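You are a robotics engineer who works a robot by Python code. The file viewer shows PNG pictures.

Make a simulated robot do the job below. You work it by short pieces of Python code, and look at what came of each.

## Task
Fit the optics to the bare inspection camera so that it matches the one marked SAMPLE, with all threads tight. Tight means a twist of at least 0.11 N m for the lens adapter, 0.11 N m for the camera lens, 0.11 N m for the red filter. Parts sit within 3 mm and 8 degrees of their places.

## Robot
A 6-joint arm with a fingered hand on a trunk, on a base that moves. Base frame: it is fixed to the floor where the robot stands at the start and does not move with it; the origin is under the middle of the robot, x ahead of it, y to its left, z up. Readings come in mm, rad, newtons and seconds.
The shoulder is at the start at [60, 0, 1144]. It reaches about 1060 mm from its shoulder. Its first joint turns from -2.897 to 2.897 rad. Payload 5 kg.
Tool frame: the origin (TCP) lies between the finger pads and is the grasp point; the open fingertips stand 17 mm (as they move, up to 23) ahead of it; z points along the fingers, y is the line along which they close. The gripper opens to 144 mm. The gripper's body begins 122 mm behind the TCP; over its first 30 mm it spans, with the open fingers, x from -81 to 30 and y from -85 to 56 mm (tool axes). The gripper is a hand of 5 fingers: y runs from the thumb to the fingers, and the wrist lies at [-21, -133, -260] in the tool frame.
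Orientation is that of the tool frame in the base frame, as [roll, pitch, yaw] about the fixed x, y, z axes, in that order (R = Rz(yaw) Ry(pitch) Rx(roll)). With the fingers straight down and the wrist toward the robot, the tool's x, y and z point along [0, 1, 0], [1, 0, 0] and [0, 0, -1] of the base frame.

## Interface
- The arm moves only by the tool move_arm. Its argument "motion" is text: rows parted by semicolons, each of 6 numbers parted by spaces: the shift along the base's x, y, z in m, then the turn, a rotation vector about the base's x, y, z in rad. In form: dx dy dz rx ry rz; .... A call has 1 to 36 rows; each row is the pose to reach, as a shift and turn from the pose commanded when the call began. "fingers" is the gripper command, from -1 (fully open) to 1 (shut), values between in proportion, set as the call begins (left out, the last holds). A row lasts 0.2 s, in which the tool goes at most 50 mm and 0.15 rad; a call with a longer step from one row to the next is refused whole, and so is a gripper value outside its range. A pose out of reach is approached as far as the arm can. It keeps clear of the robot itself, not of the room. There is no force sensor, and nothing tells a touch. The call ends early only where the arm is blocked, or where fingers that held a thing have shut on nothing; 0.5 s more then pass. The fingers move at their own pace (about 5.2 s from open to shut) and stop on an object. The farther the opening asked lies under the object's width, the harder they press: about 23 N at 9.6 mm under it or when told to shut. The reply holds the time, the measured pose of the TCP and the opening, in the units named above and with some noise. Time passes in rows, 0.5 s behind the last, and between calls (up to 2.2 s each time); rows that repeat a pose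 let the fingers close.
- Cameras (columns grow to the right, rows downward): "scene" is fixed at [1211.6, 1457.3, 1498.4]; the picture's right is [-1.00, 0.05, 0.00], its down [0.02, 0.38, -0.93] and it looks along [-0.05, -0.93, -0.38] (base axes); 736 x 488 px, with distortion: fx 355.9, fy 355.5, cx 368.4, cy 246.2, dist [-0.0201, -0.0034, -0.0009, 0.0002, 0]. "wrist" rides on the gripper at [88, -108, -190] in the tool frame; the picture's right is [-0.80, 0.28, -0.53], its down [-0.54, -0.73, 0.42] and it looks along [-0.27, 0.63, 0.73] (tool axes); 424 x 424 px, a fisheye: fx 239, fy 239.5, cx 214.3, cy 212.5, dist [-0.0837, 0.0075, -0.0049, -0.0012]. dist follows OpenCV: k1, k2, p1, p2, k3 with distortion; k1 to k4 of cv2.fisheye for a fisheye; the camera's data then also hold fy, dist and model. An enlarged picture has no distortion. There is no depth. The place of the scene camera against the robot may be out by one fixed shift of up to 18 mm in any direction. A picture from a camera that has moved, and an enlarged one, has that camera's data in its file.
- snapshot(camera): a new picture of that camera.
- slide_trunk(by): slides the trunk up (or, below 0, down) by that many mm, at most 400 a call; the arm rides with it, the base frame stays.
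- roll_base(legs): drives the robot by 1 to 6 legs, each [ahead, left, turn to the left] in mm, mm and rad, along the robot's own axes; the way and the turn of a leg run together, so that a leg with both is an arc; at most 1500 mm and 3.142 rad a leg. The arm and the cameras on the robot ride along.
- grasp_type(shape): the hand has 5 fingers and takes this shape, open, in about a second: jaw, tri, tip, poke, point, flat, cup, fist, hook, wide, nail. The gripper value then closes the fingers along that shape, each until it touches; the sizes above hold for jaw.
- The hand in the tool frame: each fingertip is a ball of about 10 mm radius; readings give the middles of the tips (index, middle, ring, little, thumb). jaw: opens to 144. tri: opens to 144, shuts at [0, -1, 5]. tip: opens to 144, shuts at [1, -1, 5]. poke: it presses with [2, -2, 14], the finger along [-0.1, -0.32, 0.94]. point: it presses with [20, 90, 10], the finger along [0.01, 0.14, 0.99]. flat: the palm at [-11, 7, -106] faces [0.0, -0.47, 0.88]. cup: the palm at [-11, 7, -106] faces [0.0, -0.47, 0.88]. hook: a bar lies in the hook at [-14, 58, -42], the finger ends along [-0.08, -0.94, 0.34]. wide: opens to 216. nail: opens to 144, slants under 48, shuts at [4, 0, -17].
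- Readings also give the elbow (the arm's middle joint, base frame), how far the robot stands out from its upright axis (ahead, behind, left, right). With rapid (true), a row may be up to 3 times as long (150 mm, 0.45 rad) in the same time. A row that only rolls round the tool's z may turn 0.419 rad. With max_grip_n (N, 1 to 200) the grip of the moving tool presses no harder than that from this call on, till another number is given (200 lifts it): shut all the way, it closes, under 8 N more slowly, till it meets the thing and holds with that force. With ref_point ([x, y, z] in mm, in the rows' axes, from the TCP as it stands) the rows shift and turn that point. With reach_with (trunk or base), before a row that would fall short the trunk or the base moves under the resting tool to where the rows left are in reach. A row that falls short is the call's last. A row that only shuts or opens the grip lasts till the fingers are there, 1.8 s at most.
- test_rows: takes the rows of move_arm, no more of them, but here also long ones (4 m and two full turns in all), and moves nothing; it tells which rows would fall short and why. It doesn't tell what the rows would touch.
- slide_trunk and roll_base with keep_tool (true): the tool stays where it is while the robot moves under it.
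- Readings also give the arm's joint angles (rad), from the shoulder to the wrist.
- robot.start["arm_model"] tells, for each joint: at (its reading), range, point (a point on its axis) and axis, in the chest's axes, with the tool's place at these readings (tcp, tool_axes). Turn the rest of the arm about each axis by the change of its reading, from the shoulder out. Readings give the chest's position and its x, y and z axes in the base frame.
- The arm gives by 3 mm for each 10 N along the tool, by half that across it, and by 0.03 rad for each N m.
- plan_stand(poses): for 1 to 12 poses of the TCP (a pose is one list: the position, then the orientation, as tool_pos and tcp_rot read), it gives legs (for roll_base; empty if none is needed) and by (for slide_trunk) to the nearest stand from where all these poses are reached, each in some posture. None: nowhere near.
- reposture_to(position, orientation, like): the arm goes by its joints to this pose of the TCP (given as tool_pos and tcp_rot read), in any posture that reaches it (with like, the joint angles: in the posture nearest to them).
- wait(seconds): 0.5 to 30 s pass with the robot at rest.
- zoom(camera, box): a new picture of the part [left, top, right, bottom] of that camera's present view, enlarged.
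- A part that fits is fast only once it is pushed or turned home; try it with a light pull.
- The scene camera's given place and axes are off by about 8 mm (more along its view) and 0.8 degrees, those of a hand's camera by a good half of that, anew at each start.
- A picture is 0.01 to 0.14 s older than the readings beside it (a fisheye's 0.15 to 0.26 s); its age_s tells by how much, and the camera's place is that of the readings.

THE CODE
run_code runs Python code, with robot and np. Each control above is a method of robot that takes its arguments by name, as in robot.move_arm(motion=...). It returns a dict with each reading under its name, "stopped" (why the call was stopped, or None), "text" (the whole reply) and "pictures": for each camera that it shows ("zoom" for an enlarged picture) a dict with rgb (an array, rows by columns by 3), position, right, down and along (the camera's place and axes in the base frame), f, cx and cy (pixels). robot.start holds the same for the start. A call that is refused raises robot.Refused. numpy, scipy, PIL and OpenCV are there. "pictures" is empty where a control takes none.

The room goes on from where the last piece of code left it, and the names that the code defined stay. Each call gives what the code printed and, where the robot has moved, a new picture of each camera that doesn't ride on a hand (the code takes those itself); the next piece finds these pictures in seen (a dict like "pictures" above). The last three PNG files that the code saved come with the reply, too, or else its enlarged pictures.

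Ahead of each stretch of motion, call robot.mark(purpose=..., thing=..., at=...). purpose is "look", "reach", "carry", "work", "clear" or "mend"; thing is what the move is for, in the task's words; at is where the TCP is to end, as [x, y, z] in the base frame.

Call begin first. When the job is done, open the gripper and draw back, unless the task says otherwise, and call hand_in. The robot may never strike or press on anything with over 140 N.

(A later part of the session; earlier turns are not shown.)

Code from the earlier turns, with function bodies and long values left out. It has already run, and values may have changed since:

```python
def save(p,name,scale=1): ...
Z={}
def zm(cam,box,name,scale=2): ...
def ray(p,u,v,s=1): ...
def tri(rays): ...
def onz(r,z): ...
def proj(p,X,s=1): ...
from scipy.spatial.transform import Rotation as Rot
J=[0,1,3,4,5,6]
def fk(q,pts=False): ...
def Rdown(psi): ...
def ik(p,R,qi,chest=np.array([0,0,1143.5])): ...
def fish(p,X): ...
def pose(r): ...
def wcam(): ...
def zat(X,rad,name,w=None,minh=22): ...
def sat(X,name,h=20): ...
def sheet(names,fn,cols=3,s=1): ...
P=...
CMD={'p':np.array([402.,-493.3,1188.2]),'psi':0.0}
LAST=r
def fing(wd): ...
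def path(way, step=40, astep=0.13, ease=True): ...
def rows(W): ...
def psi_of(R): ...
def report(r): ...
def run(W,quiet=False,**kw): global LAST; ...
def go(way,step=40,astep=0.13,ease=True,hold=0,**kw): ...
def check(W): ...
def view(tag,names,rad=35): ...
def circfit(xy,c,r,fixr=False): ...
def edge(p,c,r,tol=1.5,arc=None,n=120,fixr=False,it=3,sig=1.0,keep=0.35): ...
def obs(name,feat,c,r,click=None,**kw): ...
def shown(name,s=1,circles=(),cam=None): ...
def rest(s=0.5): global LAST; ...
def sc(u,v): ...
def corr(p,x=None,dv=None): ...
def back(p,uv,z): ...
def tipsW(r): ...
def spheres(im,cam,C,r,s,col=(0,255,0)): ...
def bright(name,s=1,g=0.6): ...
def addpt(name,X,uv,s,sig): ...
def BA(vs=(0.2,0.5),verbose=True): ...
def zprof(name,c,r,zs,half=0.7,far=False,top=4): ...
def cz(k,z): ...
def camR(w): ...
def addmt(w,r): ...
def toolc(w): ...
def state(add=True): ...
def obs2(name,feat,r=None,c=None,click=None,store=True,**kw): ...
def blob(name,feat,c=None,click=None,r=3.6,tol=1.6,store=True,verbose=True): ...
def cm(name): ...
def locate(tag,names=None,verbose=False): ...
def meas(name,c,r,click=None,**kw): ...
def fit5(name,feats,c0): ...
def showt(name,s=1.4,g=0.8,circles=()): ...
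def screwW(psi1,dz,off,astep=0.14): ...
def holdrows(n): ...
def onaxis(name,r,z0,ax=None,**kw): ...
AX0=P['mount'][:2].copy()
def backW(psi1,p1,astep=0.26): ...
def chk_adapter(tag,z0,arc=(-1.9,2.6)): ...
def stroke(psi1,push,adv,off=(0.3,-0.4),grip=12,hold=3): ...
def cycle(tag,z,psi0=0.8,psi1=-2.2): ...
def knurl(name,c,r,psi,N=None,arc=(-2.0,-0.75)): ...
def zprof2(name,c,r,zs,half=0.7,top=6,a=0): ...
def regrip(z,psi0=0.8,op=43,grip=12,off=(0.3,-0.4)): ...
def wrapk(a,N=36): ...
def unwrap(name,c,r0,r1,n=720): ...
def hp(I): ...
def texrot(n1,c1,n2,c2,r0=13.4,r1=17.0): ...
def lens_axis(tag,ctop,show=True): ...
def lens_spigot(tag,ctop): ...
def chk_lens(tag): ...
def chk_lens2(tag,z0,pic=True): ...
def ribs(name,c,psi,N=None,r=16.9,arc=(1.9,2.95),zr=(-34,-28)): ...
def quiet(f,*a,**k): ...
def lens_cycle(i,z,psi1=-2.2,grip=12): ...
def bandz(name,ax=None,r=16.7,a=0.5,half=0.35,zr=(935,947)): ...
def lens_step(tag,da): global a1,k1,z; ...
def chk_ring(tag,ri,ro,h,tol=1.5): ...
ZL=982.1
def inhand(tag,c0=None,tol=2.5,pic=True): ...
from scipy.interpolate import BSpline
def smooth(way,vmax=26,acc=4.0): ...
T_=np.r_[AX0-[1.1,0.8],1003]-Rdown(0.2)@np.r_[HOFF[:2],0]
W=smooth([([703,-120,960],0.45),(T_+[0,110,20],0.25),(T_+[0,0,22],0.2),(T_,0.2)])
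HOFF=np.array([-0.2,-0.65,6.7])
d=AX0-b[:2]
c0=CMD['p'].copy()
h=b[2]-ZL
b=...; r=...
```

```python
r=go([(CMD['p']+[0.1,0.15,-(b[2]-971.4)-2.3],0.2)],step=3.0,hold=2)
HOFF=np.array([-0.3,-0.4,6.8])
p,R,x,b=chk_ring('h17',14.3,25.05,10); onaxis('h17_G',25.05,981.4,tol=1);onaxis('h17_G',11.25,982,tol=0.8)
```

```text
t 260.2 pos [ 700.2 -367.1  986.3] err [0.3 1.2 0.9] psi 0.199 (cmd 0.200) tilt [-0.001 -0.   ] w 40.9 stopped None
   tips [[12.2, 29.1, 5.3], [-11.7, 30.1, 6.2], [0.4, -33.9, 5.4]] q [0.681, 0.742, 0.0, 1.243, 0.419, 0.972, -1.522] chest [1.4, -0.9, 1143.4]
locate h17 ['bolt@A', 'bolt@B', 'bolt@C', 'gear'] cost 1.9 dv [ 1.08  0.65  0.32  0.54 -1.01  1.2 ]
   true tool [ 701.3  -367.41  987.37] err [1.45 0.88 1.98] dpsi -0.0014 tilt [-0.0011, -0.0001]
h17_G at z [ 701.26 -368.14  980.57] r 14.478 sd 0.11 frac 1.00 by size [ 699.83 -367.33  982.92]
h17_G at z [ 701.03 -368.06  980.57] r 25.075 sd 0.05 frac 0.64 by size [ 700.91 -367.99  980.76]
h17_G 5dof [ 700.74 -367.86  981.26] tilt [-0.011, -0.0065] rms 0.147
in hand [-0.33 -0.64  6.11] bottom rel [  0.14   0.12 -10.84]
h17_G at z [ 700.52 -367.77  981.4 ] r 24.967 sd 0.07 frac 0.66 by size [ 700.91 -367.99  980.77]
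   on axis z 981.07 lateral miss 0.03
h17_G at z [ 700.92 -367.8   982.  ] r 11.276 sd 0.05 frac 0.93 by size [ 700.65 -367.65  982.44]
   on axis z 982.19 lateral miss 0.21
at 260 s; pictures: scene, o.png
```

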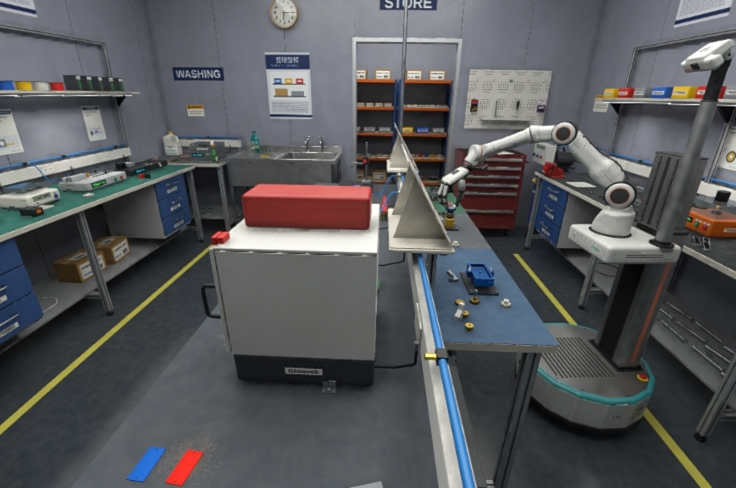

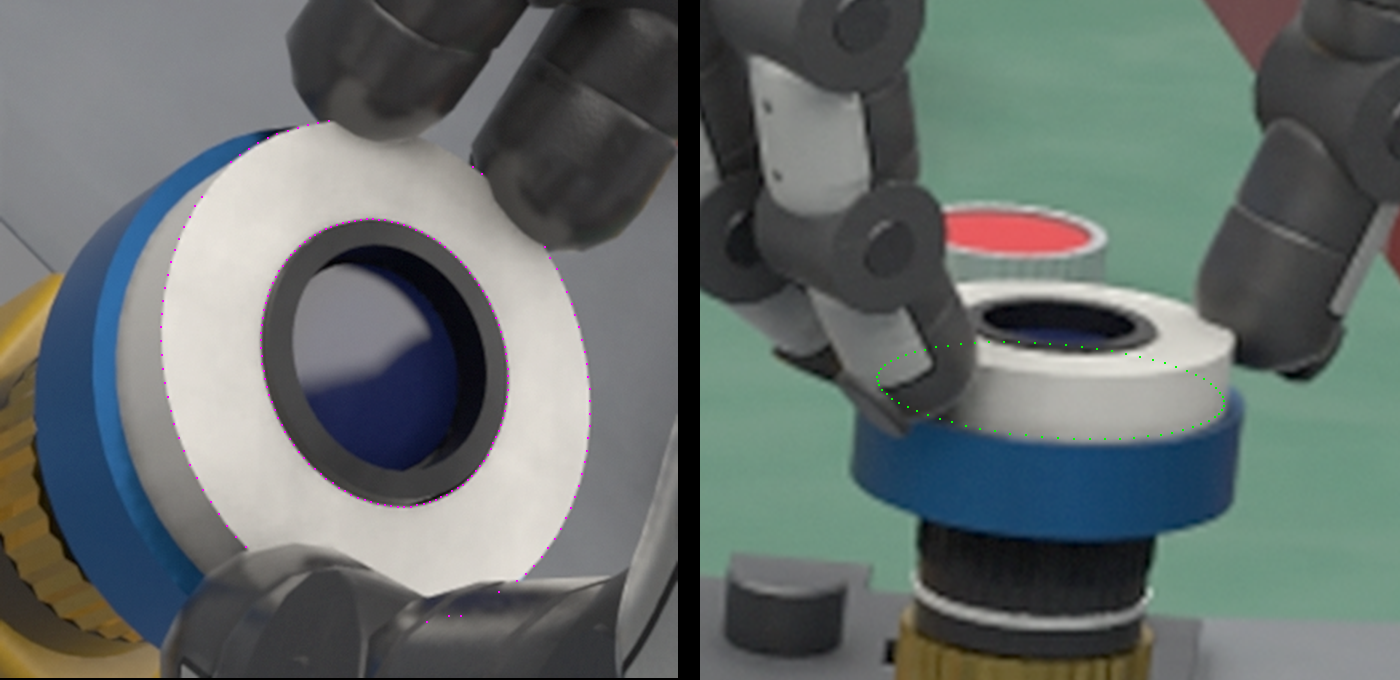

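```python
F=onz(ray(cm('w10_red'),*proj(cm('w10_red'),P['red'])),866.6); print(F,P['red'],P['green'])
eul=lambda a:Rot.from_matrix(Rdown(a)).as_euler('xyz').tolist()
print(robot.plan_stand(poses=[[F[0],F[1],866]+eul(-0.7),[F[0],F[1],960]+eul(-0.7),[701,-368,1020]+eul(0.8),[701,-368,995]+eul(-2.2)])['text'])
for by in (-170,-220):
    ch=np.array([0,by,1143.5]); print(by)
    for ps in (-0.3,-0.6): print('  F',ps,ik(np.r_[F[:2],867],Rdown(ps),np.array([0.9,1.0,0,0.9,0.1,0.7,-0.6]),ch))
    for sg in (1,-1):
        q=np.array([0.3,0.4,0,1.7,0,0.4,-0.2])
        for a in np.arange(0,2.9,0.3):
            q,e=ik(np.array([700,-368,1000]),Rdown(-0.4+sg*a),q,ch)
            if e>1e-3: break
            print('   ',round(-0.4+sg*a,2),q[J].round(2))
```

```text
[ 581.706 -828.31   866.6  ] [ 579.93  -831.988  864.754] [ 875.845 -125.678  866.697]
legs: [[150.0, -225.0, 0.0]]
by: 0.0
-170
  F -0.3 (array([ 1.025,  1.245,  0.   ,  0.649,  0.322,  0.96 , -1.287]), np.float64(3.275252757947304e-15))
  F -0.6 (array([ 0.984,  1.113,  0.   ,  0.896,  0.265,  0.658, -0.854]), np.float64(5.216966046549822e-10))
    -0.4 [ 0.32  0.4   1.76 -0.25  0.4   0.11]
    -0.1 [ 0.39  0.42  1.72  0.33  0.47 -0.77]
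    0.2 [ 0.45  0.48  1.63  0.52  0.7  -1.33]
    0.5 [ 0.49  0.57  1.5   0.49  0.97 -1.69]
    0.8 [ 0.5   0.68  1.32  0.37  1.27 -1.99]
    1.1 [ 0.5   0.81  1.1   0.21  1.57 -2.27]
    1.4 [ 0.48  0.96  0.84 -0.01  1.91 -2.57]
    1.7 [ 0.45  1.19  0.43 -0.34  2.38 -2.97]
    -0.4 [ 0.32  0.4   1.76 -0.25  0.4   0.11]
    -0.7 [ 0.24  0.41  1.75 -0.76  0.55  0.8 ]
    -1.0 [ 0.18  0.46  1.67 -0.97  0.8   1.14]
    -1.3 [ 0.13  0.53  1.56 -1.06  1.09  1.31]
    -1.6 [ 0.1   0.63  1.39 -1.1   1.38  1.41]
    -1.9 [ 0.1   0.75  1.19 -1.15  1.68  1.47]
    -2.2 [ 0.11  0.9   0.95 -1.22  2.01  1.48]
    -2.5 [ 0.14  1.08  0.63 -1.39  2.42  1.39]
-220
  F -0.3 (array([ 0.989,  1.051,  0.   ,  1.01 ,  0.466,  0.775, -1.337]), np.float64(8.676126664243256e-16))
  F -0.6 (array([ 0.943,  0.968,  0.   ,  1.165,  0.367,  0.51 , -0.863]), np.float64(6.71179221438774e-15))
    -0.4 [ 0.23  0.36  1.81 -0.41  0.4   0.33]
    -0.1 [ 0.3   0.38  1.79  0.25  0.42 -0.6 ]
    0.2 [ 0.37  0.43  1.71  0.52  0.62 -1.24]
    0.5 [ 0.41  0.51  1.59  0.52  0.89 -1.63]
    0.8 [ 0.43  0.62  1.42  0.42  1.18 -1.93]
    1.1 [ 0.43  0.73  1.23  0.26  1.47 -2.21]
    1.4 [ 0.42  0.87  1.    0.07  1.78 -2.5 ]
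    1.7 [ 0.39  1.03  0.72 -0.18  2.14 -2.84]
    -0.4 [ 0.23  0.36  1.81 -0.41  0.4   0.33]
    -0.7 [ 0.15  0.38  1.78 -0.85  0.59  0.93]
    -1.0 [ 0.09  0.44  1.7  -1.01  0.86  1.21]
    -1.3 [ 0.05  0.52  1.57 -1.07  1.14  1.36]
    -1.6 [ 0.02  0.62  1.41 -1.11  1.43  1.45]
    -1.9 [ 0.02  0.74  1.21 -1.15  1.73  1.51]
    -2.2 [ 0.04  0.88  0.98 -1.21  2.05  1.52]
    -2.5 [ 0.07  1.04  0.69 -1.36  2.43  1.46]
at 260 s; pictures: scene
```

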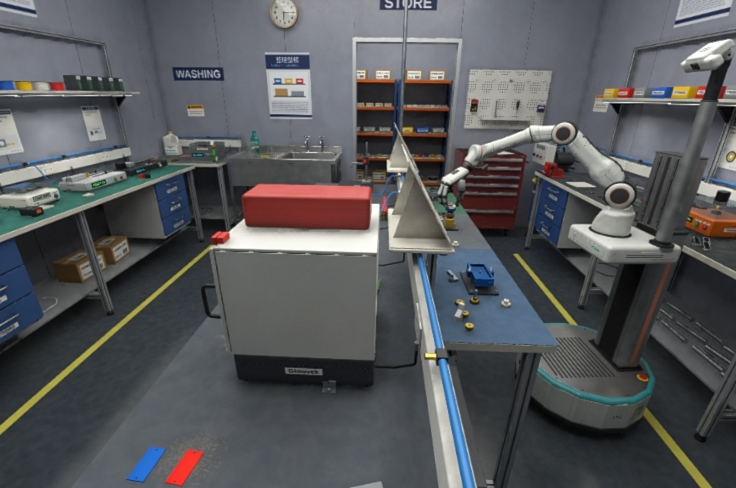

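```python
robot.mark(purpose='clear',thing='white diffuser ring',at=[692,-376,1040])
run(holdrows(1),fingers=fing(60),max_grip_n=12)
c0=CMD['p'].copy()
r=run(np.array([np.r_[c0+d,0.2] for d in ([0,0,8],[0,0,26],[-3,-3,45],[-8,-8,55])]))
robot.mark(purpose='reach',thing='red filter',at=[582,-828,868])
b0=LAST['robot x, y, heading']; p_before=np.array(LAST['tool_pos'])
LAST=r=robot.roll_base(legs=[[0,-220,0]]); print(r['text'])
w=wcam(); save(w,'w.png',2)
sat(P['mount']+[-10,0,50],'sr0',h=20); save(Z['sr0'],'o.png',1.4)
```

```text
t 261.9 pos [ 701.4 -368.5  987. ] err [ 1.5 -0.2  1.6] psi 0.199 (cmd 0.200) tilt [-0.003  0.001] w 58.4 stopped None
   tips [[13.7, 39.9, 5.9], [-11.8, 40.6, 6.4], [0.1, -40.8, 4.4]] q [0.679, 0.742, 0.0, 1.244, 0.419, 0.97, -1.522] chest [1.6, -1.0, 1143.4]
t 263.2 pos [ 692.1 -375.4 1041.7] err [0.2 0.9 1.3] psi 0.199 (cmd 0.200) tilt [-0.001  0.001] w 58.4 stopped None
   tips [[13.7, 39.9, 5.9], [-11.8, 40.6, 6.4], [0.1, -40.8, 4.4]] q [0.696, 0.691, 0.0, 1.192, 0.34, 1.08, -1.491] chest [1.5, -0.9, 1143.4]
time: 265.2
tool_pos: [693.2, -591.3, 1040.2]
tcp_rot: [-3.138, -0.003, 1.773]
width: 58.4
shape: tri
fingertips: [[13.7, 39.9, 5.9], [-11.8, 40.6, 6.4], [-34.1, -10.1, -78.2], [-50.6, -12.2, -88.1], [0.1, -40.8, 4.4]]
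joint angles: [0.696, 0.691, 0.0, 1.192, 0.339, 1.082, -1.491]
elbow: [259.6, -381.6, 1390.2]
trunk travel left (down, up): [-553.0, 37.0]
robot x, y, heading: [-1.2, -217.9, 0.005]
stands out: [786.0, 319.0, 319.0, 485.0]
chest position: [1.8, -219.6, 1143.4]
chest axes: [[1.0, 0.0031, -0.0013], [-0.0031, 1.0, 0.001], [0.0013, -0.001, 1.0]]
at 265 s; pictures: scene, w.png, o.png
```

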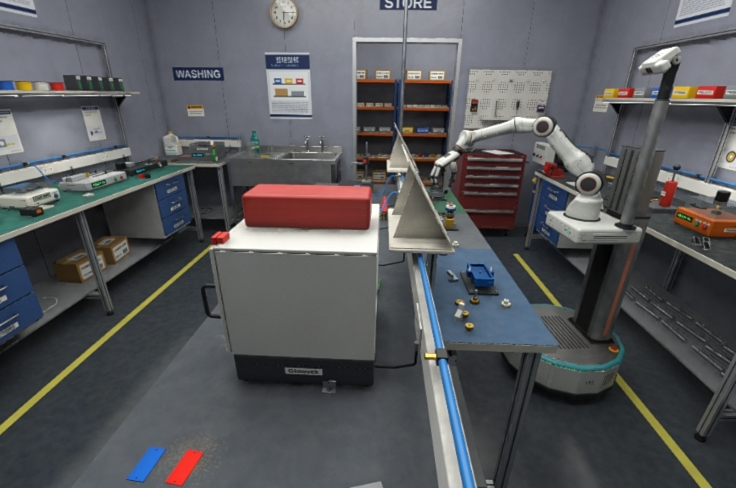

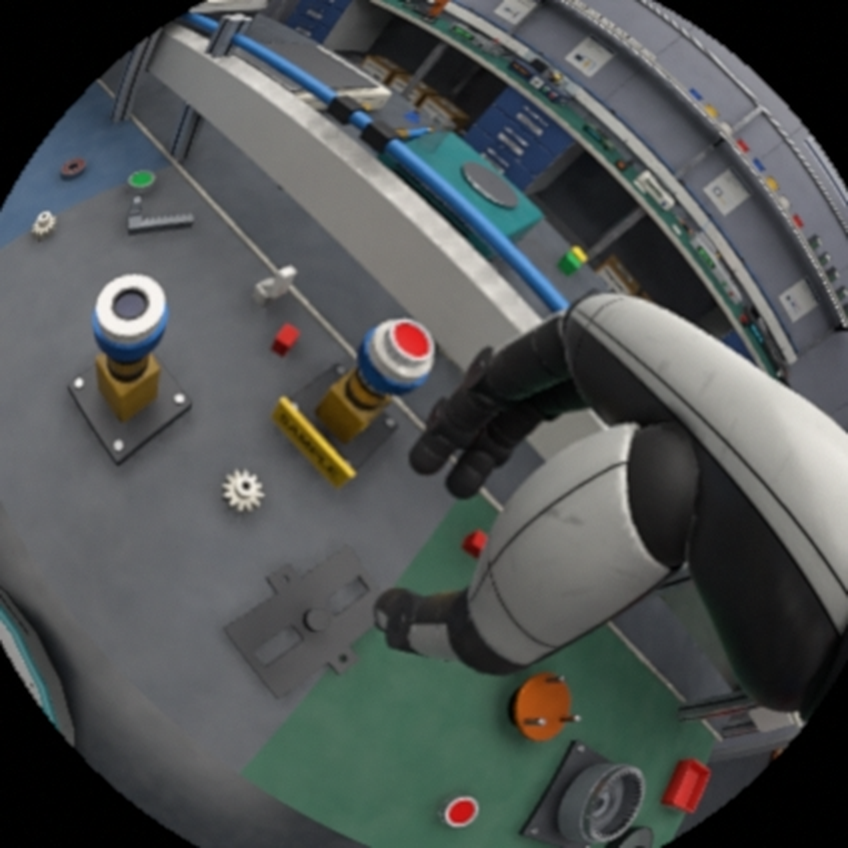

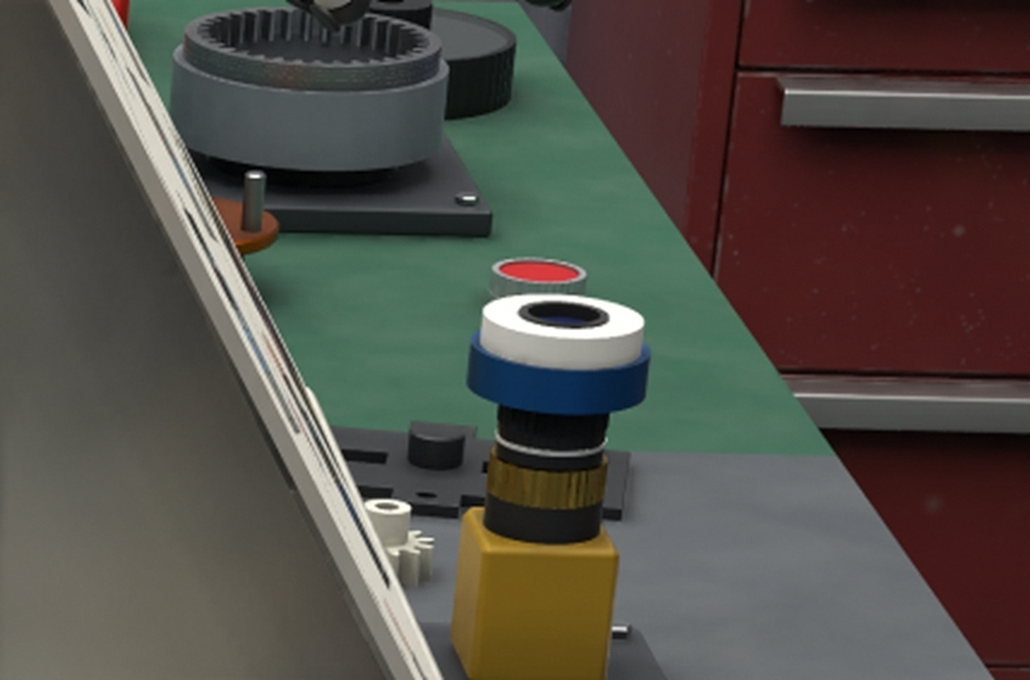

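```python
CMD['p']=np.array([692.9,-593,1040.4]); CMD['psi']=0.203
W=smooth([([600,-800,985],-0.4),([F[0]-1,F[1]-1,945],-0.5),([F[0]-1,F[1]-1,905],-0.5)],vmax=40,acc=12)
print(len(W),robot.test_rows(motion=rows(W))['text'])
r=run(np.vstack([W]+[W[-1:]]*4),fingers=fing(54))
w,p,R=state(); zat(F,34,'f1_F',w); c,cs=meas('f1_F',F,18.3,tol=3.5); print('rel',c-p)
showt('f1_F',2,1).save('o.png')
```

```text
11 every row is in reach
fingertips at the last pose, as now bent (base frame): [[623.0, -836.0, 899.0], [611.0, -858.0, 899.0], [556.0, -854.0, 983.0], [546.0, -867.0, 993.0], [545.0, -808.0, 900.0]]
t 268.2 pos [ 581.4 -826.8  905.3] err [0.7 2.5 0.3] psi -0.500 (cmd -0.500) tilt [-0.004  0.005] w 55.6 stopped None
   tips [[11.9, 36.4, 4.5], [-11.2, 37.1, 5.1], [-0.3, -38.3, 3.7]] q [0.967, 0.929, 0.0, 1.127, 0.363, 0.653, -1.007] chest [0.4, -219.8, 1144.4]
  cam-tool [ 581.04 -826.99  906.33] err [0.33 2.32 1.33] psi -0.4998 tilt [-0.0027, 0.0054]
f1_F at z [ 580.68 -828.91  866.6 ] r 18.247 sd 0.17 frac 0.86 by size [ 580.82 -829.28  865.95]
rel [ -0.358  -1.929 -39.726]
at 268 s; pictures: scene, o.png
```

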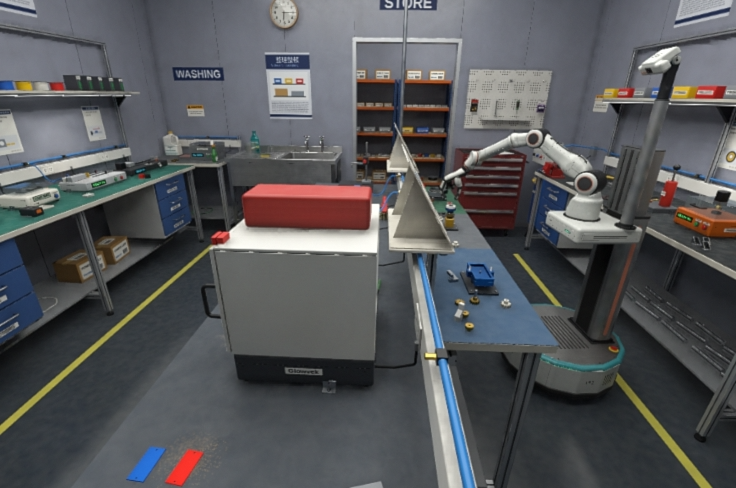

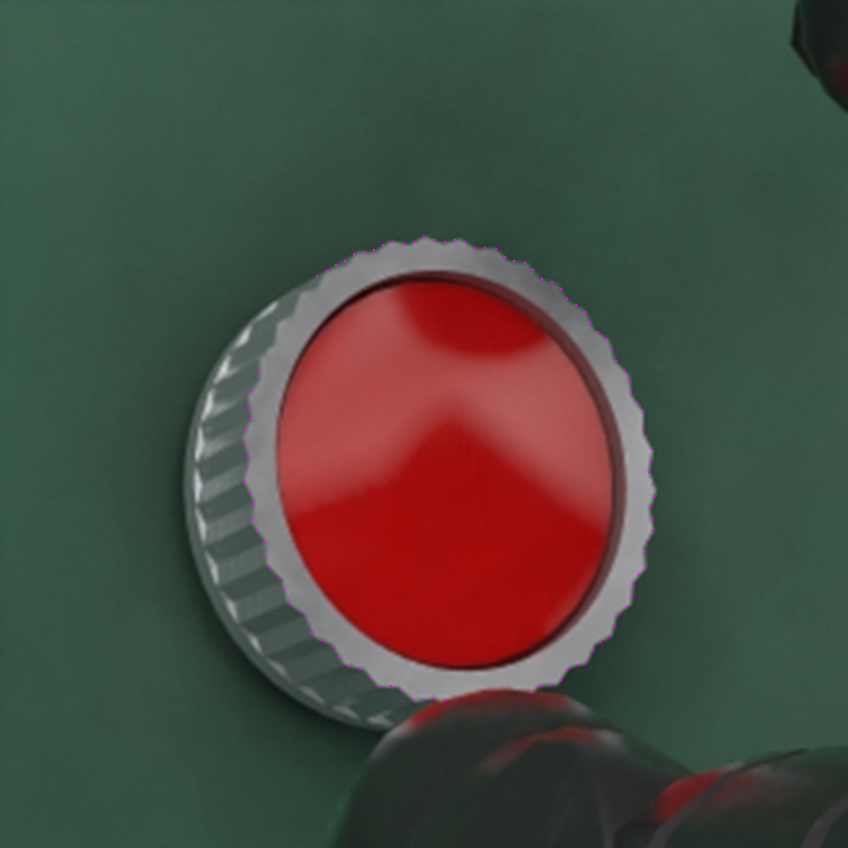

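```python
meas('f1_F',c,15.7,tol=0.5,keep=0.15)
tgt=np.r_[CMD['p'][:2]+[-0.1,-2.2],867.8]
r=go([(tgt+[0,0,18],-0.5),(tgt,-0.5)],step=14,hold=3,fingers=fing(47))
def filt(tag,c0,tol=2.0):
    n=tag+'_F'; zat(np.array(c0)-[0,0,4],33,n); c,cs=meas(n,c0,18.27,tol=tol,keep=0.45); 
    c2,cs2=meas(n,c,15.7,tol=0.45,keep=0.15); return c,c2
w,p,R=state(); c,c2=filt('f2',np.r_[p[:2],866.3],tol=1.6); print('in hand',R.T@(c-p))
showt('f2_F',2,1).save('o.png')
```

```text
f1_F at z [ 580.61 -828.92  866.6 ] r 15.680 sd 0.04 frac 1.00 by size [ 580.67 -829.08  866.32]
t 269.7 pos [ 579.6 -829.9  867.7] err [-1.   1.6 -0.1] psi -0.500 (cmd -0.500) tilt [-0.003  0.006] w 47.9 stopped None
   tips [[12.7, 33.8, 5.1], [-11.9, 32.7, 5.6], [-0.4, -34.5, 4.1]] q [0.967, 0.99, 0.0, 1.115, 0.421, 0.606, -1.047] chest [0.5, -219.8, 1144.4]
  cam-tool [ 581.39 -829.26  868.12] err [0.78 2.25 0.32] psi -0.4998 tilt [-0.0029, 0.0061]
f2_F at z [ 580.53 -828.78  866.3 ] r 18.273 sd 0.17 frac 0.98 by size [ 580.52 -828.76  866.33]
f2_F at z [ 580.48 -828.81  866.3 ] r 15.681 sd 0.03 frac 0.95 by size [ 580.54 -828.96  866.07]
in hand [ 0.001 -0.971  1.83 ]
at 270 s; pictures: scene, o.png
```

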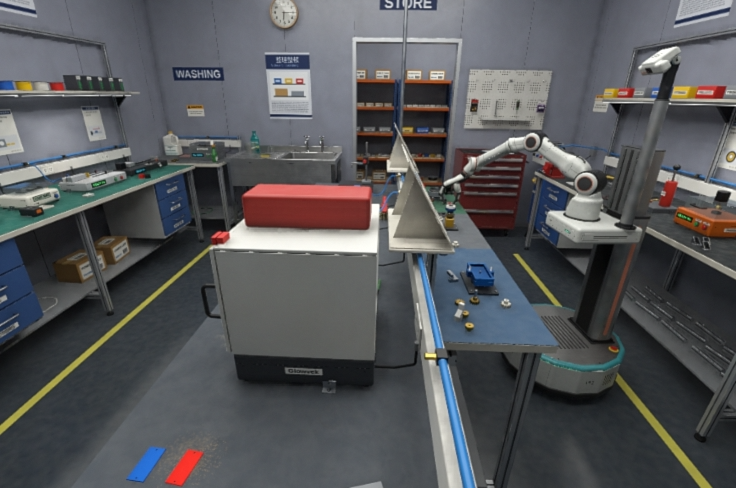

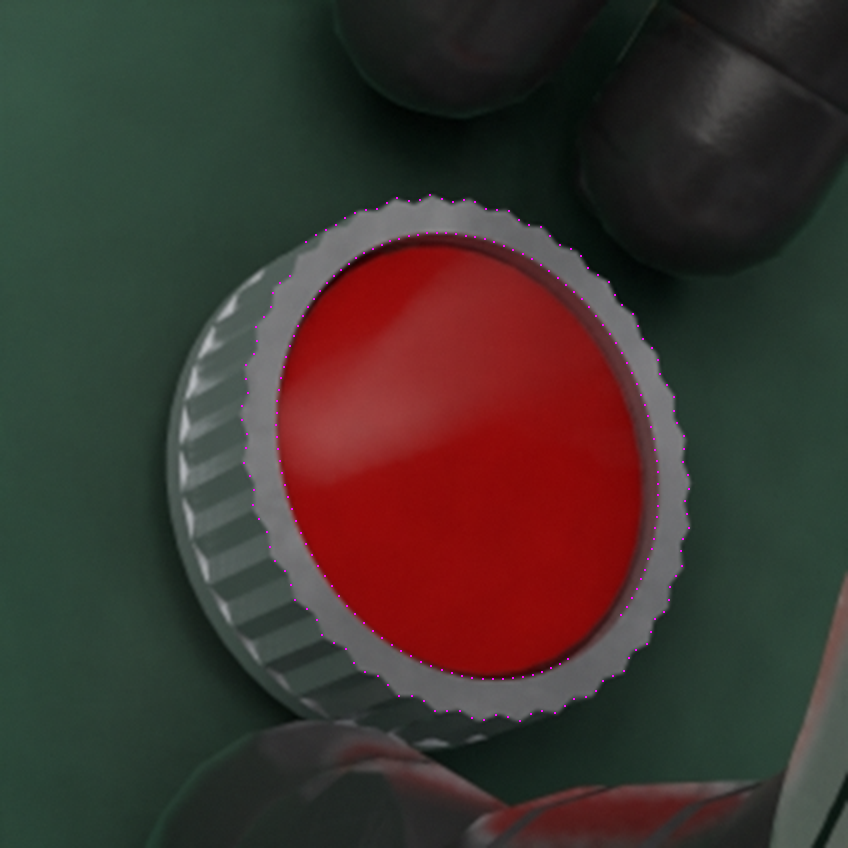

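```python
r=run(holdrows(2),fingers=1,max_grip_n=10)
w,p,R=state(False); c,c2=filt('f3',p+R@[0,-0.8,1.9],tol=1.5); HOFF=R.T@(c2-p); print('in hand',HOFF); x=fit5('f3_F',[(15.7,0,1)],c2)
assert 24<LAST['width']<34
robot.mark(purpose='carry',thing='red filter',at=[701,-368,998])
ERR=np.array([1.2,2.6]); c0=CMD['p'].copy()
T_=np.r_[AX0-ERR,1004]-Rdown(1.35)@np.r_[HOFF[:2],0]
W=smooth([(c0+[0,0,50],-0.5),(c0+[30,110,125],-0.1),(T_+[-25,-100,24],1.1),(T_+[0,0,22],1.35),(T_,1.35)],vmax=34,acc=6); print(W.round(1))
t=robot.test_rows(motion=rows(W))['text']; print(t); assert t.startswith('every row')
r=run(np.vstack([W]+[W[-1:]]*3))
def chk_filt(tag):
    w,p,R=locate(tag); c,c2=filt(tag,p+R@HOFF,tol=1.2); x=fit5(tag+'_F',[(15.7,0,1)],c2); n=np.r_[x[3:],1]
    s=c2-14.5*n; print('in hand',(R.T@(c2-p)).round(2),(R.T@(x[:3]-p)).round(2),'spigot rel',(s-np.r_[AX0,ZL]).round(2))
    sat(P['mount']+[-10,0,55],'s'+tag,h=20)
    sheet([showt(tag+'_F',1.6,0.9),showt('s'+tag,3,0.7,[(c2-11.3*n,18.4)]).crop((850,350,1550,1030))],'o.png'); return p,R,c2,s
if not r['stopped']: p,R,c,s=chk_filt('f4')
```

```text
t 271.6 pos [ 579.6 -829.9  867.7] err [-1.   1.6 -0.1] psi -0.500 (cmd -0.500) tilt [-0.004  0.005] w 30.2 stopped None
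   tips [[12.3, 23.0, 4.7], [-11.9, 22.1, 6.0], [-0.1, -28.5, 3.4]] q [0.967, 0.99, 0.0, 1.115, 0.421, 0.604, -1.047] chest [0.5, -219.8, 1144.4]
  cam-tool [ 581.36 -829.22  868.15] err [0.76 2.29 0.35] psi -0.5000 tilt [-0.0029, 0.0058]
f3_F at z [ 581.22 -828.86  866.26] r 18.149 sd 0.20 frac 0.69 by size [ 581.54 -829.67  865.02]
f3_F at z [ 581.22 -828.85  866.26] r 15.564 sd 0.06 frac 0.83 by size [ 581.64 -829.92  864.63]
in hand [ 0.248 -0.286  1.898]
f3_F 5dof [ 581.33 -829.21  865.75] tilt [0.0031, -0.0137] rms 0.043
[[ 580.7 -831.3  873.5   -0.5]
 [ 581.1 -829.8  884.9   -0.5]
 [ 582.4 -824.8  901.3   -0.5]
 [ 585.5 -813.5  921.    -0.4]
 [ 590.8 -794.3  941.6   -0.4]
 [ 597.7 -768.6  960.4   -0.3]
 [ 605.3 -740.4  974.6   -0.2]
 [ 613.1 -710.8  985.6   -0. ]
 [ 620.9 -680.8  994.2    0.1]
 [ 628.4 -651.6 1000.9    0.2]
 [ 635.8 -623.  1006.2    0.4]
 [ 643.  -594.8 1010.6    0.5]
 [ 650.3 -566.4 1014.4    0.6]
 [ 657.7 -537.1 1018.1    0.8]
 [ 665.5 -506.7 1021.6    0.9]
 [ 673.4 -475.3 1024.6    1. ]
 [ 681.4 -443.8 1026.6    1.2]
 [ 688.4 -416.  1026.9    1.2]
 [ 693.9 -393.9 1024.3    1.3]
 [ 697.8 -378.3 1018.2    1.3]
 [ 699.6 -371.2 1009.6    1.3]
 [ 699.8 -370.3 1004.     1.4]]
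every row is in reach
fingertips at the last pose, as now bent (base frame): [[694.0, -344.0, 999.0], [717.0, -350.0, 998.0], [732.0, -387.0, 1091.0], [748.0, -389.0, 1100.0], [694.0, -396.0, 1000.0]]
t 277.3 pos [ 700.5 -367.8 1004.1] err [0.7 2.5 0.1] psi 1.349 (cmd 1.350) tilt [-0.002 -0.001] w 27.8 stopped None
   tips [[11.9, 22.2, 5.4], [-12.7, 21.4, 4.1], [-0.4, -26.6, 3.0]] q [0.428, 0.836, 0.0, 1.038, 0.098, 1.742, -2.449] chest [1.6, -218.8, 1143.0]
locate f4 ['bolt@A', 'bolt@C', 'bolt@D', 'gear', 'gear2', 'sample'] cost 2.2 dv [ 0.28  0.55 -0.67 -0.02  0.25  2.36]
   true tool [ 701.54 -367.36 1005.04] err [1.73 2.92 1.04] dpsi -0.0016 tilt [-0.0032, -0.0008]
f4_F at z [ 701.21 -367.62 1003.14] r 18.297 sd 0.20 frac 0.70 by size [ 701.05 -367.74 1003.42]
f4_F at z [ 701.2  -367.59 1003.14] r 15.706 sd 0.05 frac 0.92 by size [ 701.16 -367.62 1003.22]
f4_F 5dof [ 701.39 -367.42 1002.79] tilt [-0.0098, 0.0034] rms 0.025
in hand [ 0.27 -0.29  1.9 ] [ 0.12 -0.09  2.25] spigot rel [0.64 0.28 6.54]
at 277 s; pictures: scene, o.png
```

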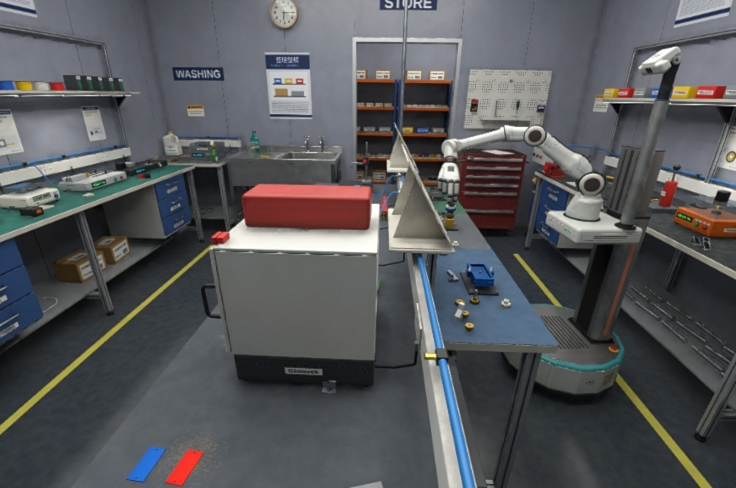

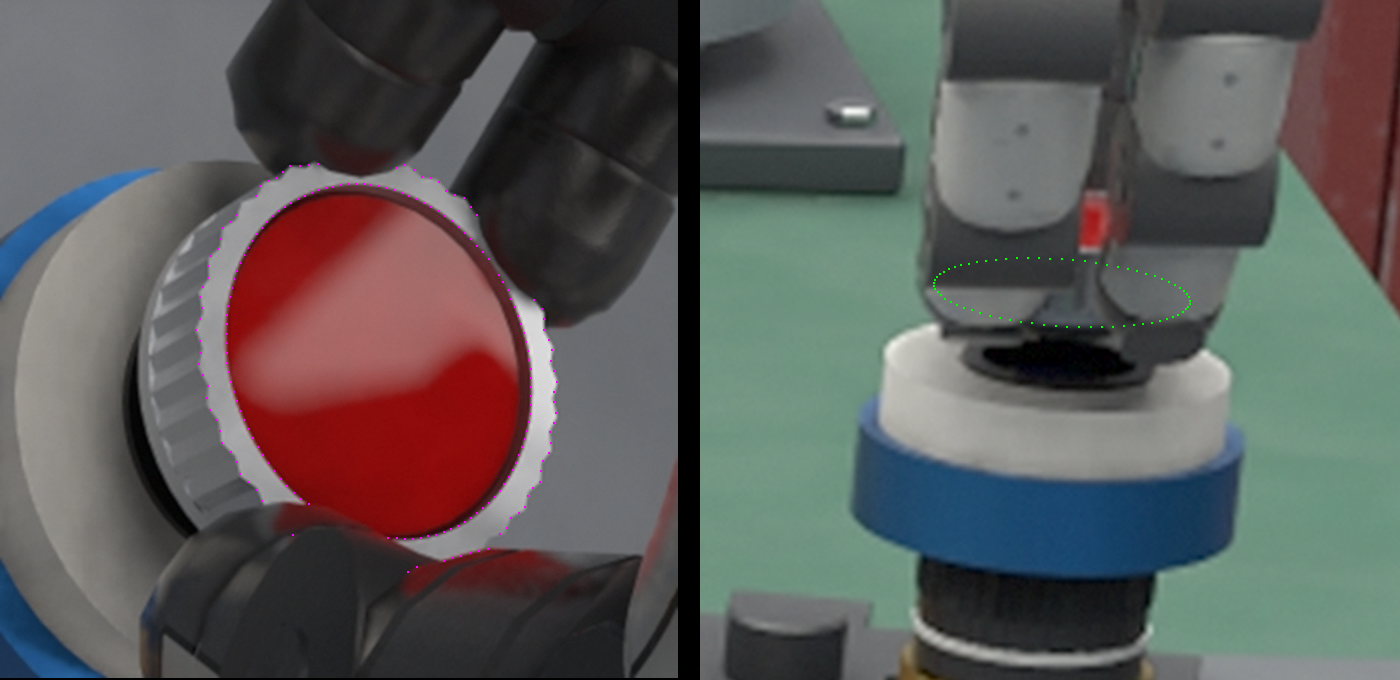

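```python
HOFF=np.array([0.2,-0.2,2.05])
r=go([(CMD['p']+[-0.65,-0.2,-5.2],1.35)],step=3,hold=3)
p,R,c,s=chk_filt('f5')
d=AX0-s[:2]; c0=CMD['p'].copy(); h=s[2]-ZL
if np.linalg.norm(d)<1.0 and not r['stopped']:
    r=run(np.array([np.r_[c0+[d[0],d[1],-dz],1.35] for dz in (h*0.4,h+0.6,h+2.4,h+2.4,h+2.4)]))
    p,R,c,s=chk_filt('f6')
```

```text
t 278.4 pos [ 700.4 -369.6 1000.1] err [1.2 0.9 1.3] psi 1.349 (cmd 1.350) tilt [-0.002 -0.001] w 27.9 stopped None
   tips [[13.8, 22.1, 5.1], [-12.7, 21.4, 4.1], [-0.4, -26.6, 3.0]] q [0.429, 0.84, 0.0, 1.047, 0.105, 1.73, -2.45] chest [1.7, -218.8, 1143.0]
locate f5 ['bolt@A', 'bolt@C', 'bolt@D', 'gear', 'gear2', 'sample'] cost 1.2 dv [ 0.15  0.58  0.62  0.91 -0.13  0.41]
   true tool [ 700.92 -368.01  998.88] err [1.76 2.48 0.08] dpsi -0.0015 tilt [-0.0031, -0.0007]
f5_F at z [ 700.67 -368.05  996.83] r 18.314 sd 0.20 frac 0.69 by size [ 700.42 -368.25  997.28]
f5_F at z [ 700.67 -368.02  996.83] r 15.720 sd 0.05 frac 0.91 by size [ 700.53 -368.13  997.07]
f5_F 5dof [ 700.75 -367.93  996.67] tilt [-0.0103, 0.005] rms 0.023
in hand [ 0.24 -0.07  2.05] [0.18 0.04 2.21] spigot rel [ 0.11 -0.18  0.23]
t 279.5 pos [ 700.1 -369.   996.6] err [1.  1.3 0.4] psi 1.349 (cmd 1.350) tilt [-0.002 -0.   ] w 28.2 stopped None
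   tips [[12.8, 23.1, 5.1], [-12.7, 21.4, 4.1], [-0.4, -26.6, 3.0]] q [0.429, 0.843, 0.0, 1.047, 0.106, 1.728, -2.452] chest [1.6, -218.7, 1143.0]
locate f6 ['bolt@A', 'bolt@C', 'bolt@D', 'gear', 'gear2', 'sample'] cost 1.0 dv [ 0.05  0.43 -0.46 -0.59 -0.09 -0.78]
   true tool [ 701.29 -368.    997.13] err [2.24 2.31 0.96] dpsi -0.0013 tilt [-0.0041, 0.0]
f6_F at z [ 701.14 -367.66  995.08] r 18.272 sd 0.18 frac 0.67 by size [ 701.13 -367.67  995.1 ]
f6_F at z [ 701.13 -367.7   995.08] r 15.689 sd 0.02 frac 0.90 by size [ 701.21 -367.64  994.94]
f6_F 5dof [ 701.16 -367.68  995.03] tilt [0.0011, 0.0004] rms 0.024
in hand [0.22 0.26 2.05] [0.19 0.29 2.1 ] spigot rel [ 0.41  0.21 -1.52]
at 280 s; pictures: scene, o.png
```

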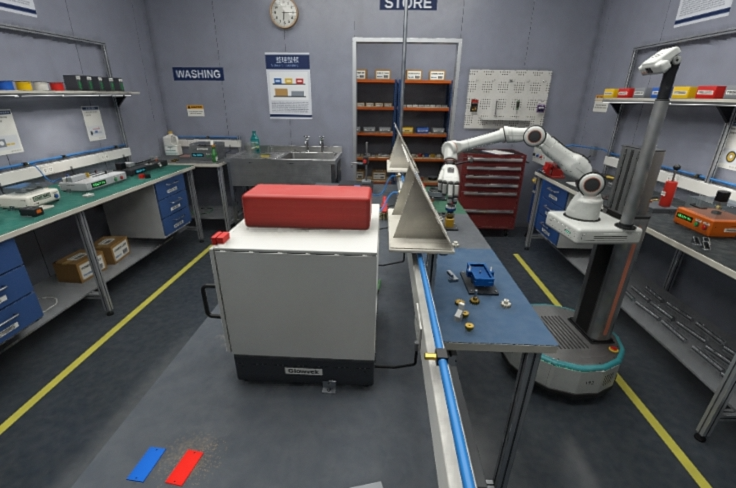

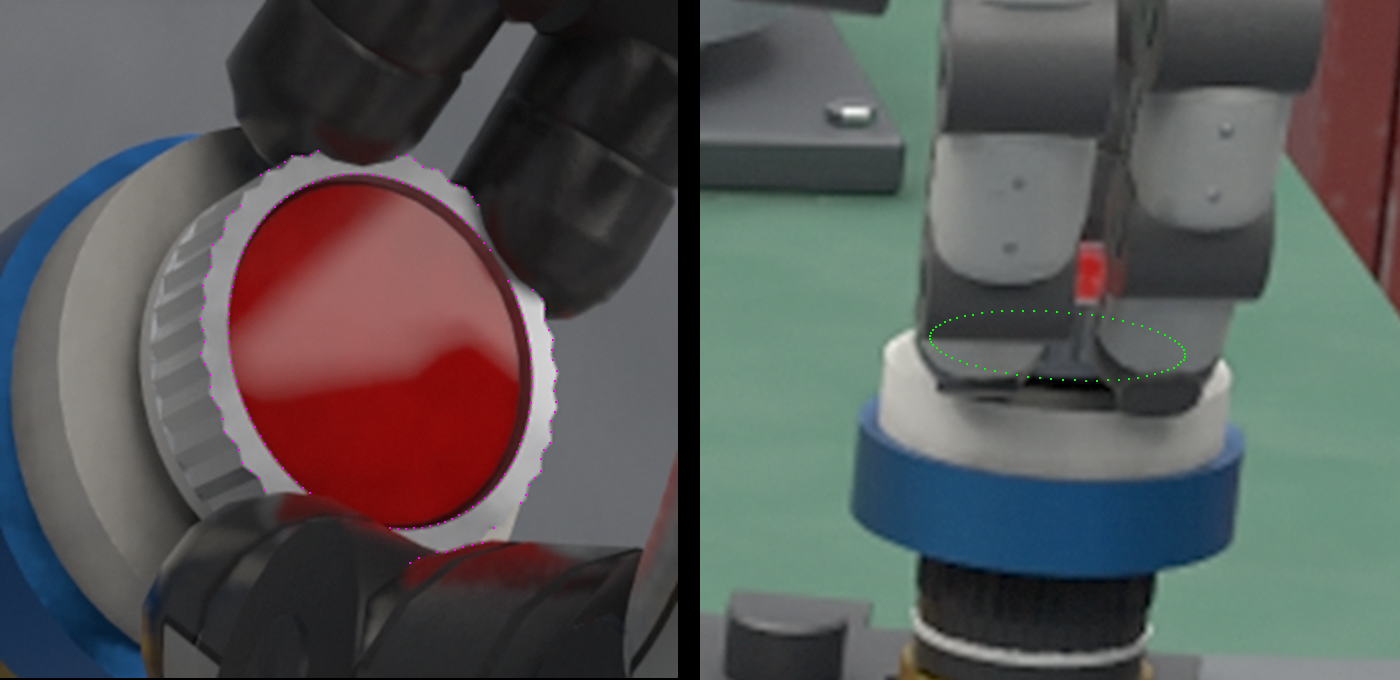

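```python
ERR=np.array([1.8,2.5]); OFF=(0.25,-0.2)
def chk_f2(tag,z0,pic=True):
    w,p,R=locate(tag); n=tag+'_F'; zat(np.r_[AX0,z0-4],33,n,w); z=onaxis(n,15.7,z0,tol=0.7,keep=0.15); c=np.r_[AX0,z]
    k=knurl(n,c,18.27,psi_of(R),N=NK)
    print('z %.2f'%z,'knurl',k,'in hand',(R.T@(c-p)).round(2))
    if pic:
        sat(P['mount']+[-10,0,55],'s'+tag,h=20)
        sheet([showt(n,1.6,0.9),showt('s'+tag,3,0.7).crop((850,350,1550,1030))],'o.png')
    return p,R,c,k
NK=None; p,R,c,k0=chk_f2('f6b',995.6,False); z=c[2]
W=screwW(-2.25,-0.4,OFF); W[:,2]-=0.9
t=robot.test_rows(motion=rows(W))['text']; print(t,len(W)); assert t.startswith('every row')
robot.mark(purpose='work',thing='red filter',at=W[-1,:3].round(0).tolist())
r=run(np.vstack([W]+[W[-1:]]*3))
p,R,c,k1=chk_f2('f7',z-0.4)
```

```text
locate f6b ['bolt@A', 'bolt@C', 'bolt@D', 'gear', 'gear2', 'sample'] cost 1.0 dv [ 0.05  0.44 -0.46 -0.6  -0.09 -0.78]
   true tool [ 701.28 -368.01  997.11] err [2.23 2.3  0.94] dpsi -0.0013 tilt [-0.0041, 0.0]
f6b_F at z [ 700.84 -367.92  995.6 ] r 15.645 sd 0.03 frac 0.88 by size [ 701.21 -367.64  994.95]
   on axis z 995.74 lateral miss 0.09
N 36.25
z 995.74 knurl (0.0006, 0.233) in hand [ 0.57 -0.03  1.38]
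every row is in reach
fingertips at the last pose, as now bent (base frame): [[695.0, -395.0, 990.0], [675.0, -378.0, 990.0], [676.0, -342.0, 1088.0], [664.0, -330.0, 1095.0], [716.0, -348.0, 991.0]] 27
t 285.7 pos [ 699.6 -368.4  996.3] err [1.  2.  1.4] psi -2.253 (cmd -2.250) tilt [-0.002 -0.004] w 28.4 stopped None
   tips [[12.4, 22.3, 4.9], [-12.0, 21.9, 4.4], [-0.4, -26.6, 3.0]] q [0.051, 0.897, 0.0, 0.955, -1.225, 2.087, 1.539] chest [2.2, -218.1, 1143.3]
locate f7 ['bolt@A', 'bolt@B', 'bolt@D', 'gear2', 'sample'] cost 5.5 dv [-0.14 -0.11 -0.23 -1.95 -0.54 -0.54]
   true tool [ 700.21 -368.59  996.19] err [1.62 1.82 1.31] dpsi -0.0038 tilt [-0.0018, -0.005]
f7_F at z [ 700.93 -368.06  995.34] r 15.642 sd 0.03 frac 0.86 by size [ 700.44 -368.15  994.65]
   on axis z 995.07 lateral miss 0.19
N 35.5
z 995.07 knurl (0.0269, 0.22) in hand [-0.04 -0.84  1.11]
at 286 s; pictures: scene, o.png
```

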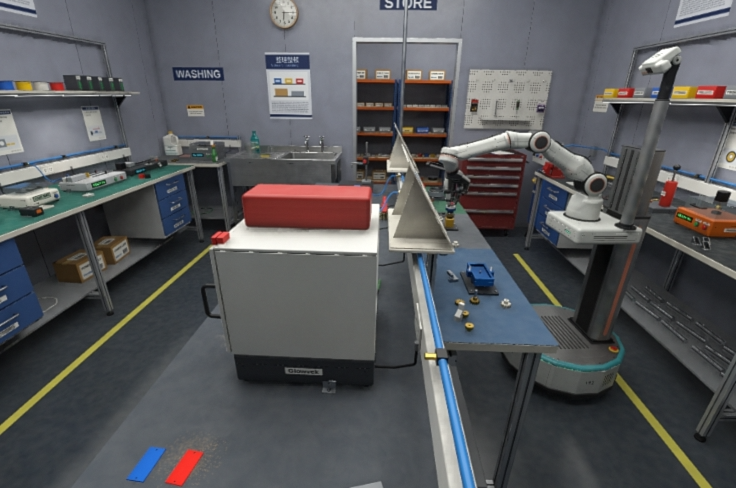

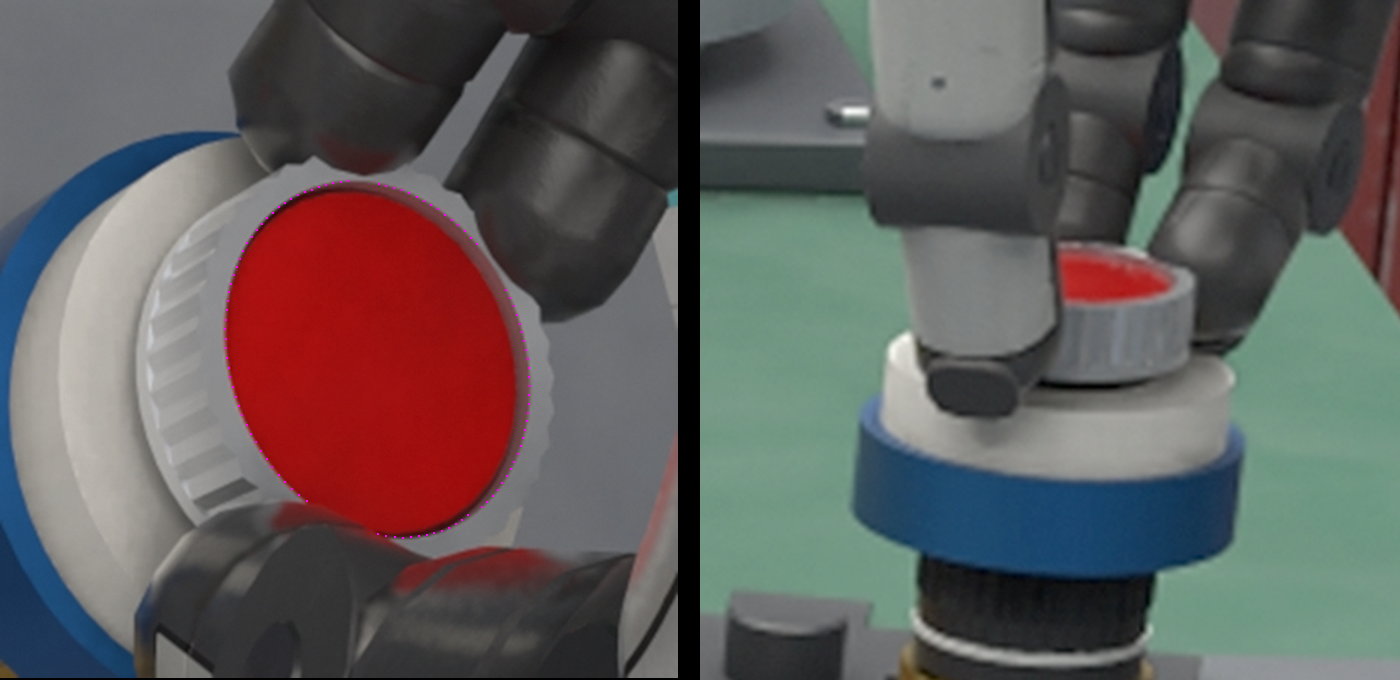

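```python
NK=36; z=c[2]; ERR=np.array([1.75,2.2])
def f_cycle(i,z,psi1=-2.25,grip=12):
    quiet(regrip,max(z+2.0,996.4),1.35,43,grip,OFF)
    assert not LAST['stopped'],LAST['text']
    p,R,c,k0=quiet(chk_f2,'q%da'%i,z+0.2,False); za=c[2]; wa=LAST['width']; ih=R.T@(c-p); adv=(1.35-psi1)*0.09
    W=screwW(psi1,-adv,OFF); W[:,2]-=0.4; run(np.vstack([W]+[W[-1:]]*3),quiet=True)
    p,R,c,k1=quiet(chk_f2,'q%db'%i,z-adv)
    print(i,'z %.2f -> %.2f'%(za,c[2]),'slip %.3f'%wrapk(k1[0]-k0[0]),'dpsi %.4f'%(psi_of(R)-CMD['psi']),'err',(p-CMD['p']).round(1),'w',wa,LAST['width'],'in hand',ih.round(1),(R.T@(c-p)).round(1),LAST['fingertips'][4],LAST['stopped'])
    return c[2],k1,psi_of(R)
for i in range(2):
    z2,k1,a1=f_cycle(i,z); dz=z-z2; z=z2
    if dz<0.12 or LAST['stopped'] or LAST['fingertips'][4][0]<-2.2: break
```

```text
0 z 995.41 -> 994.63 slip -0.026 dpsi -0.0017 err [2.  3.7 0.6] w 29.7 27.5 in hand [0.5 0.8 1.5] [0.9 1.1 2.3] [1.6, -25.3, 3.6] None
1 z 994.74 -> 994.32 slip 0.005 dpsi 0.0002 err [2.5 2.4 0.4] w 28.7 28.0 in hand [-0.1  0.6  1.7] [-0.2  0.4  2. ] [-0.9, -26.1, 4.4] None
at 315 s; pictures: scene, o.png
```

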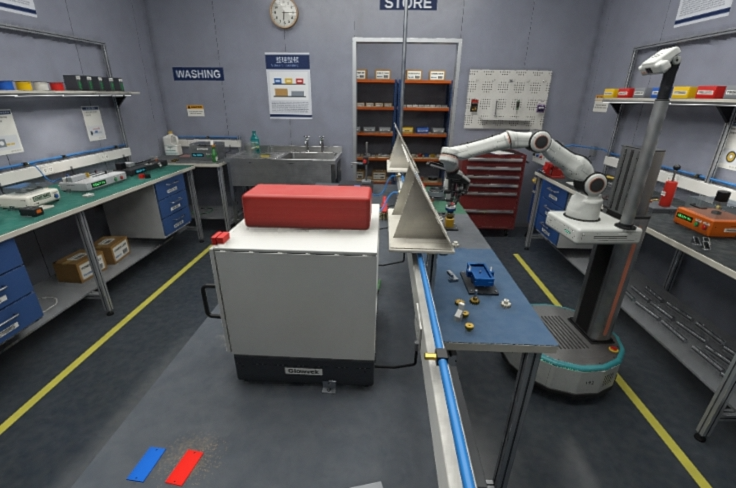

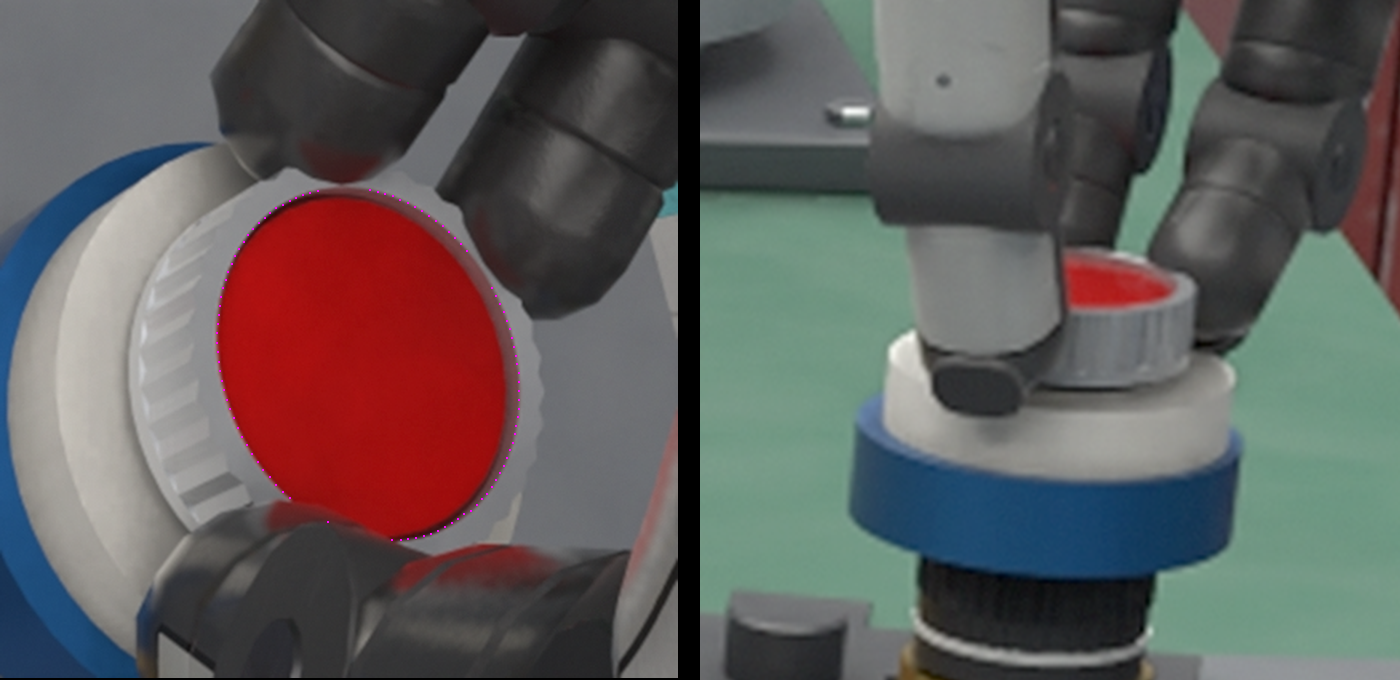

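```python
ERR=np.array([1.9,2.5])
z,k1,a1=f_cycle(2,z)
print(zprof2('q2b_F',np.r_[AX0,0],18.4,np.arange(978,997,0.05),half=0.5,top=5))
```

```text
2 z 994.49 -> 993.81 slip 0.001 dpsi -0.0036 err [2.  2.3 1. ] w 29.0 26.0 in hand [0.4 0.7 2.3] [ 0.  -0.3  2.8] [-0.3, -26.4, 4.6] None
q2b_F r 18.4 [(979.5, 0.4), (981.4, 1.7), (982.5, 3.8), (985.1, 0.8), (985.3, 0.9)]
None
at 329 s; pictures: scene, o.png
```

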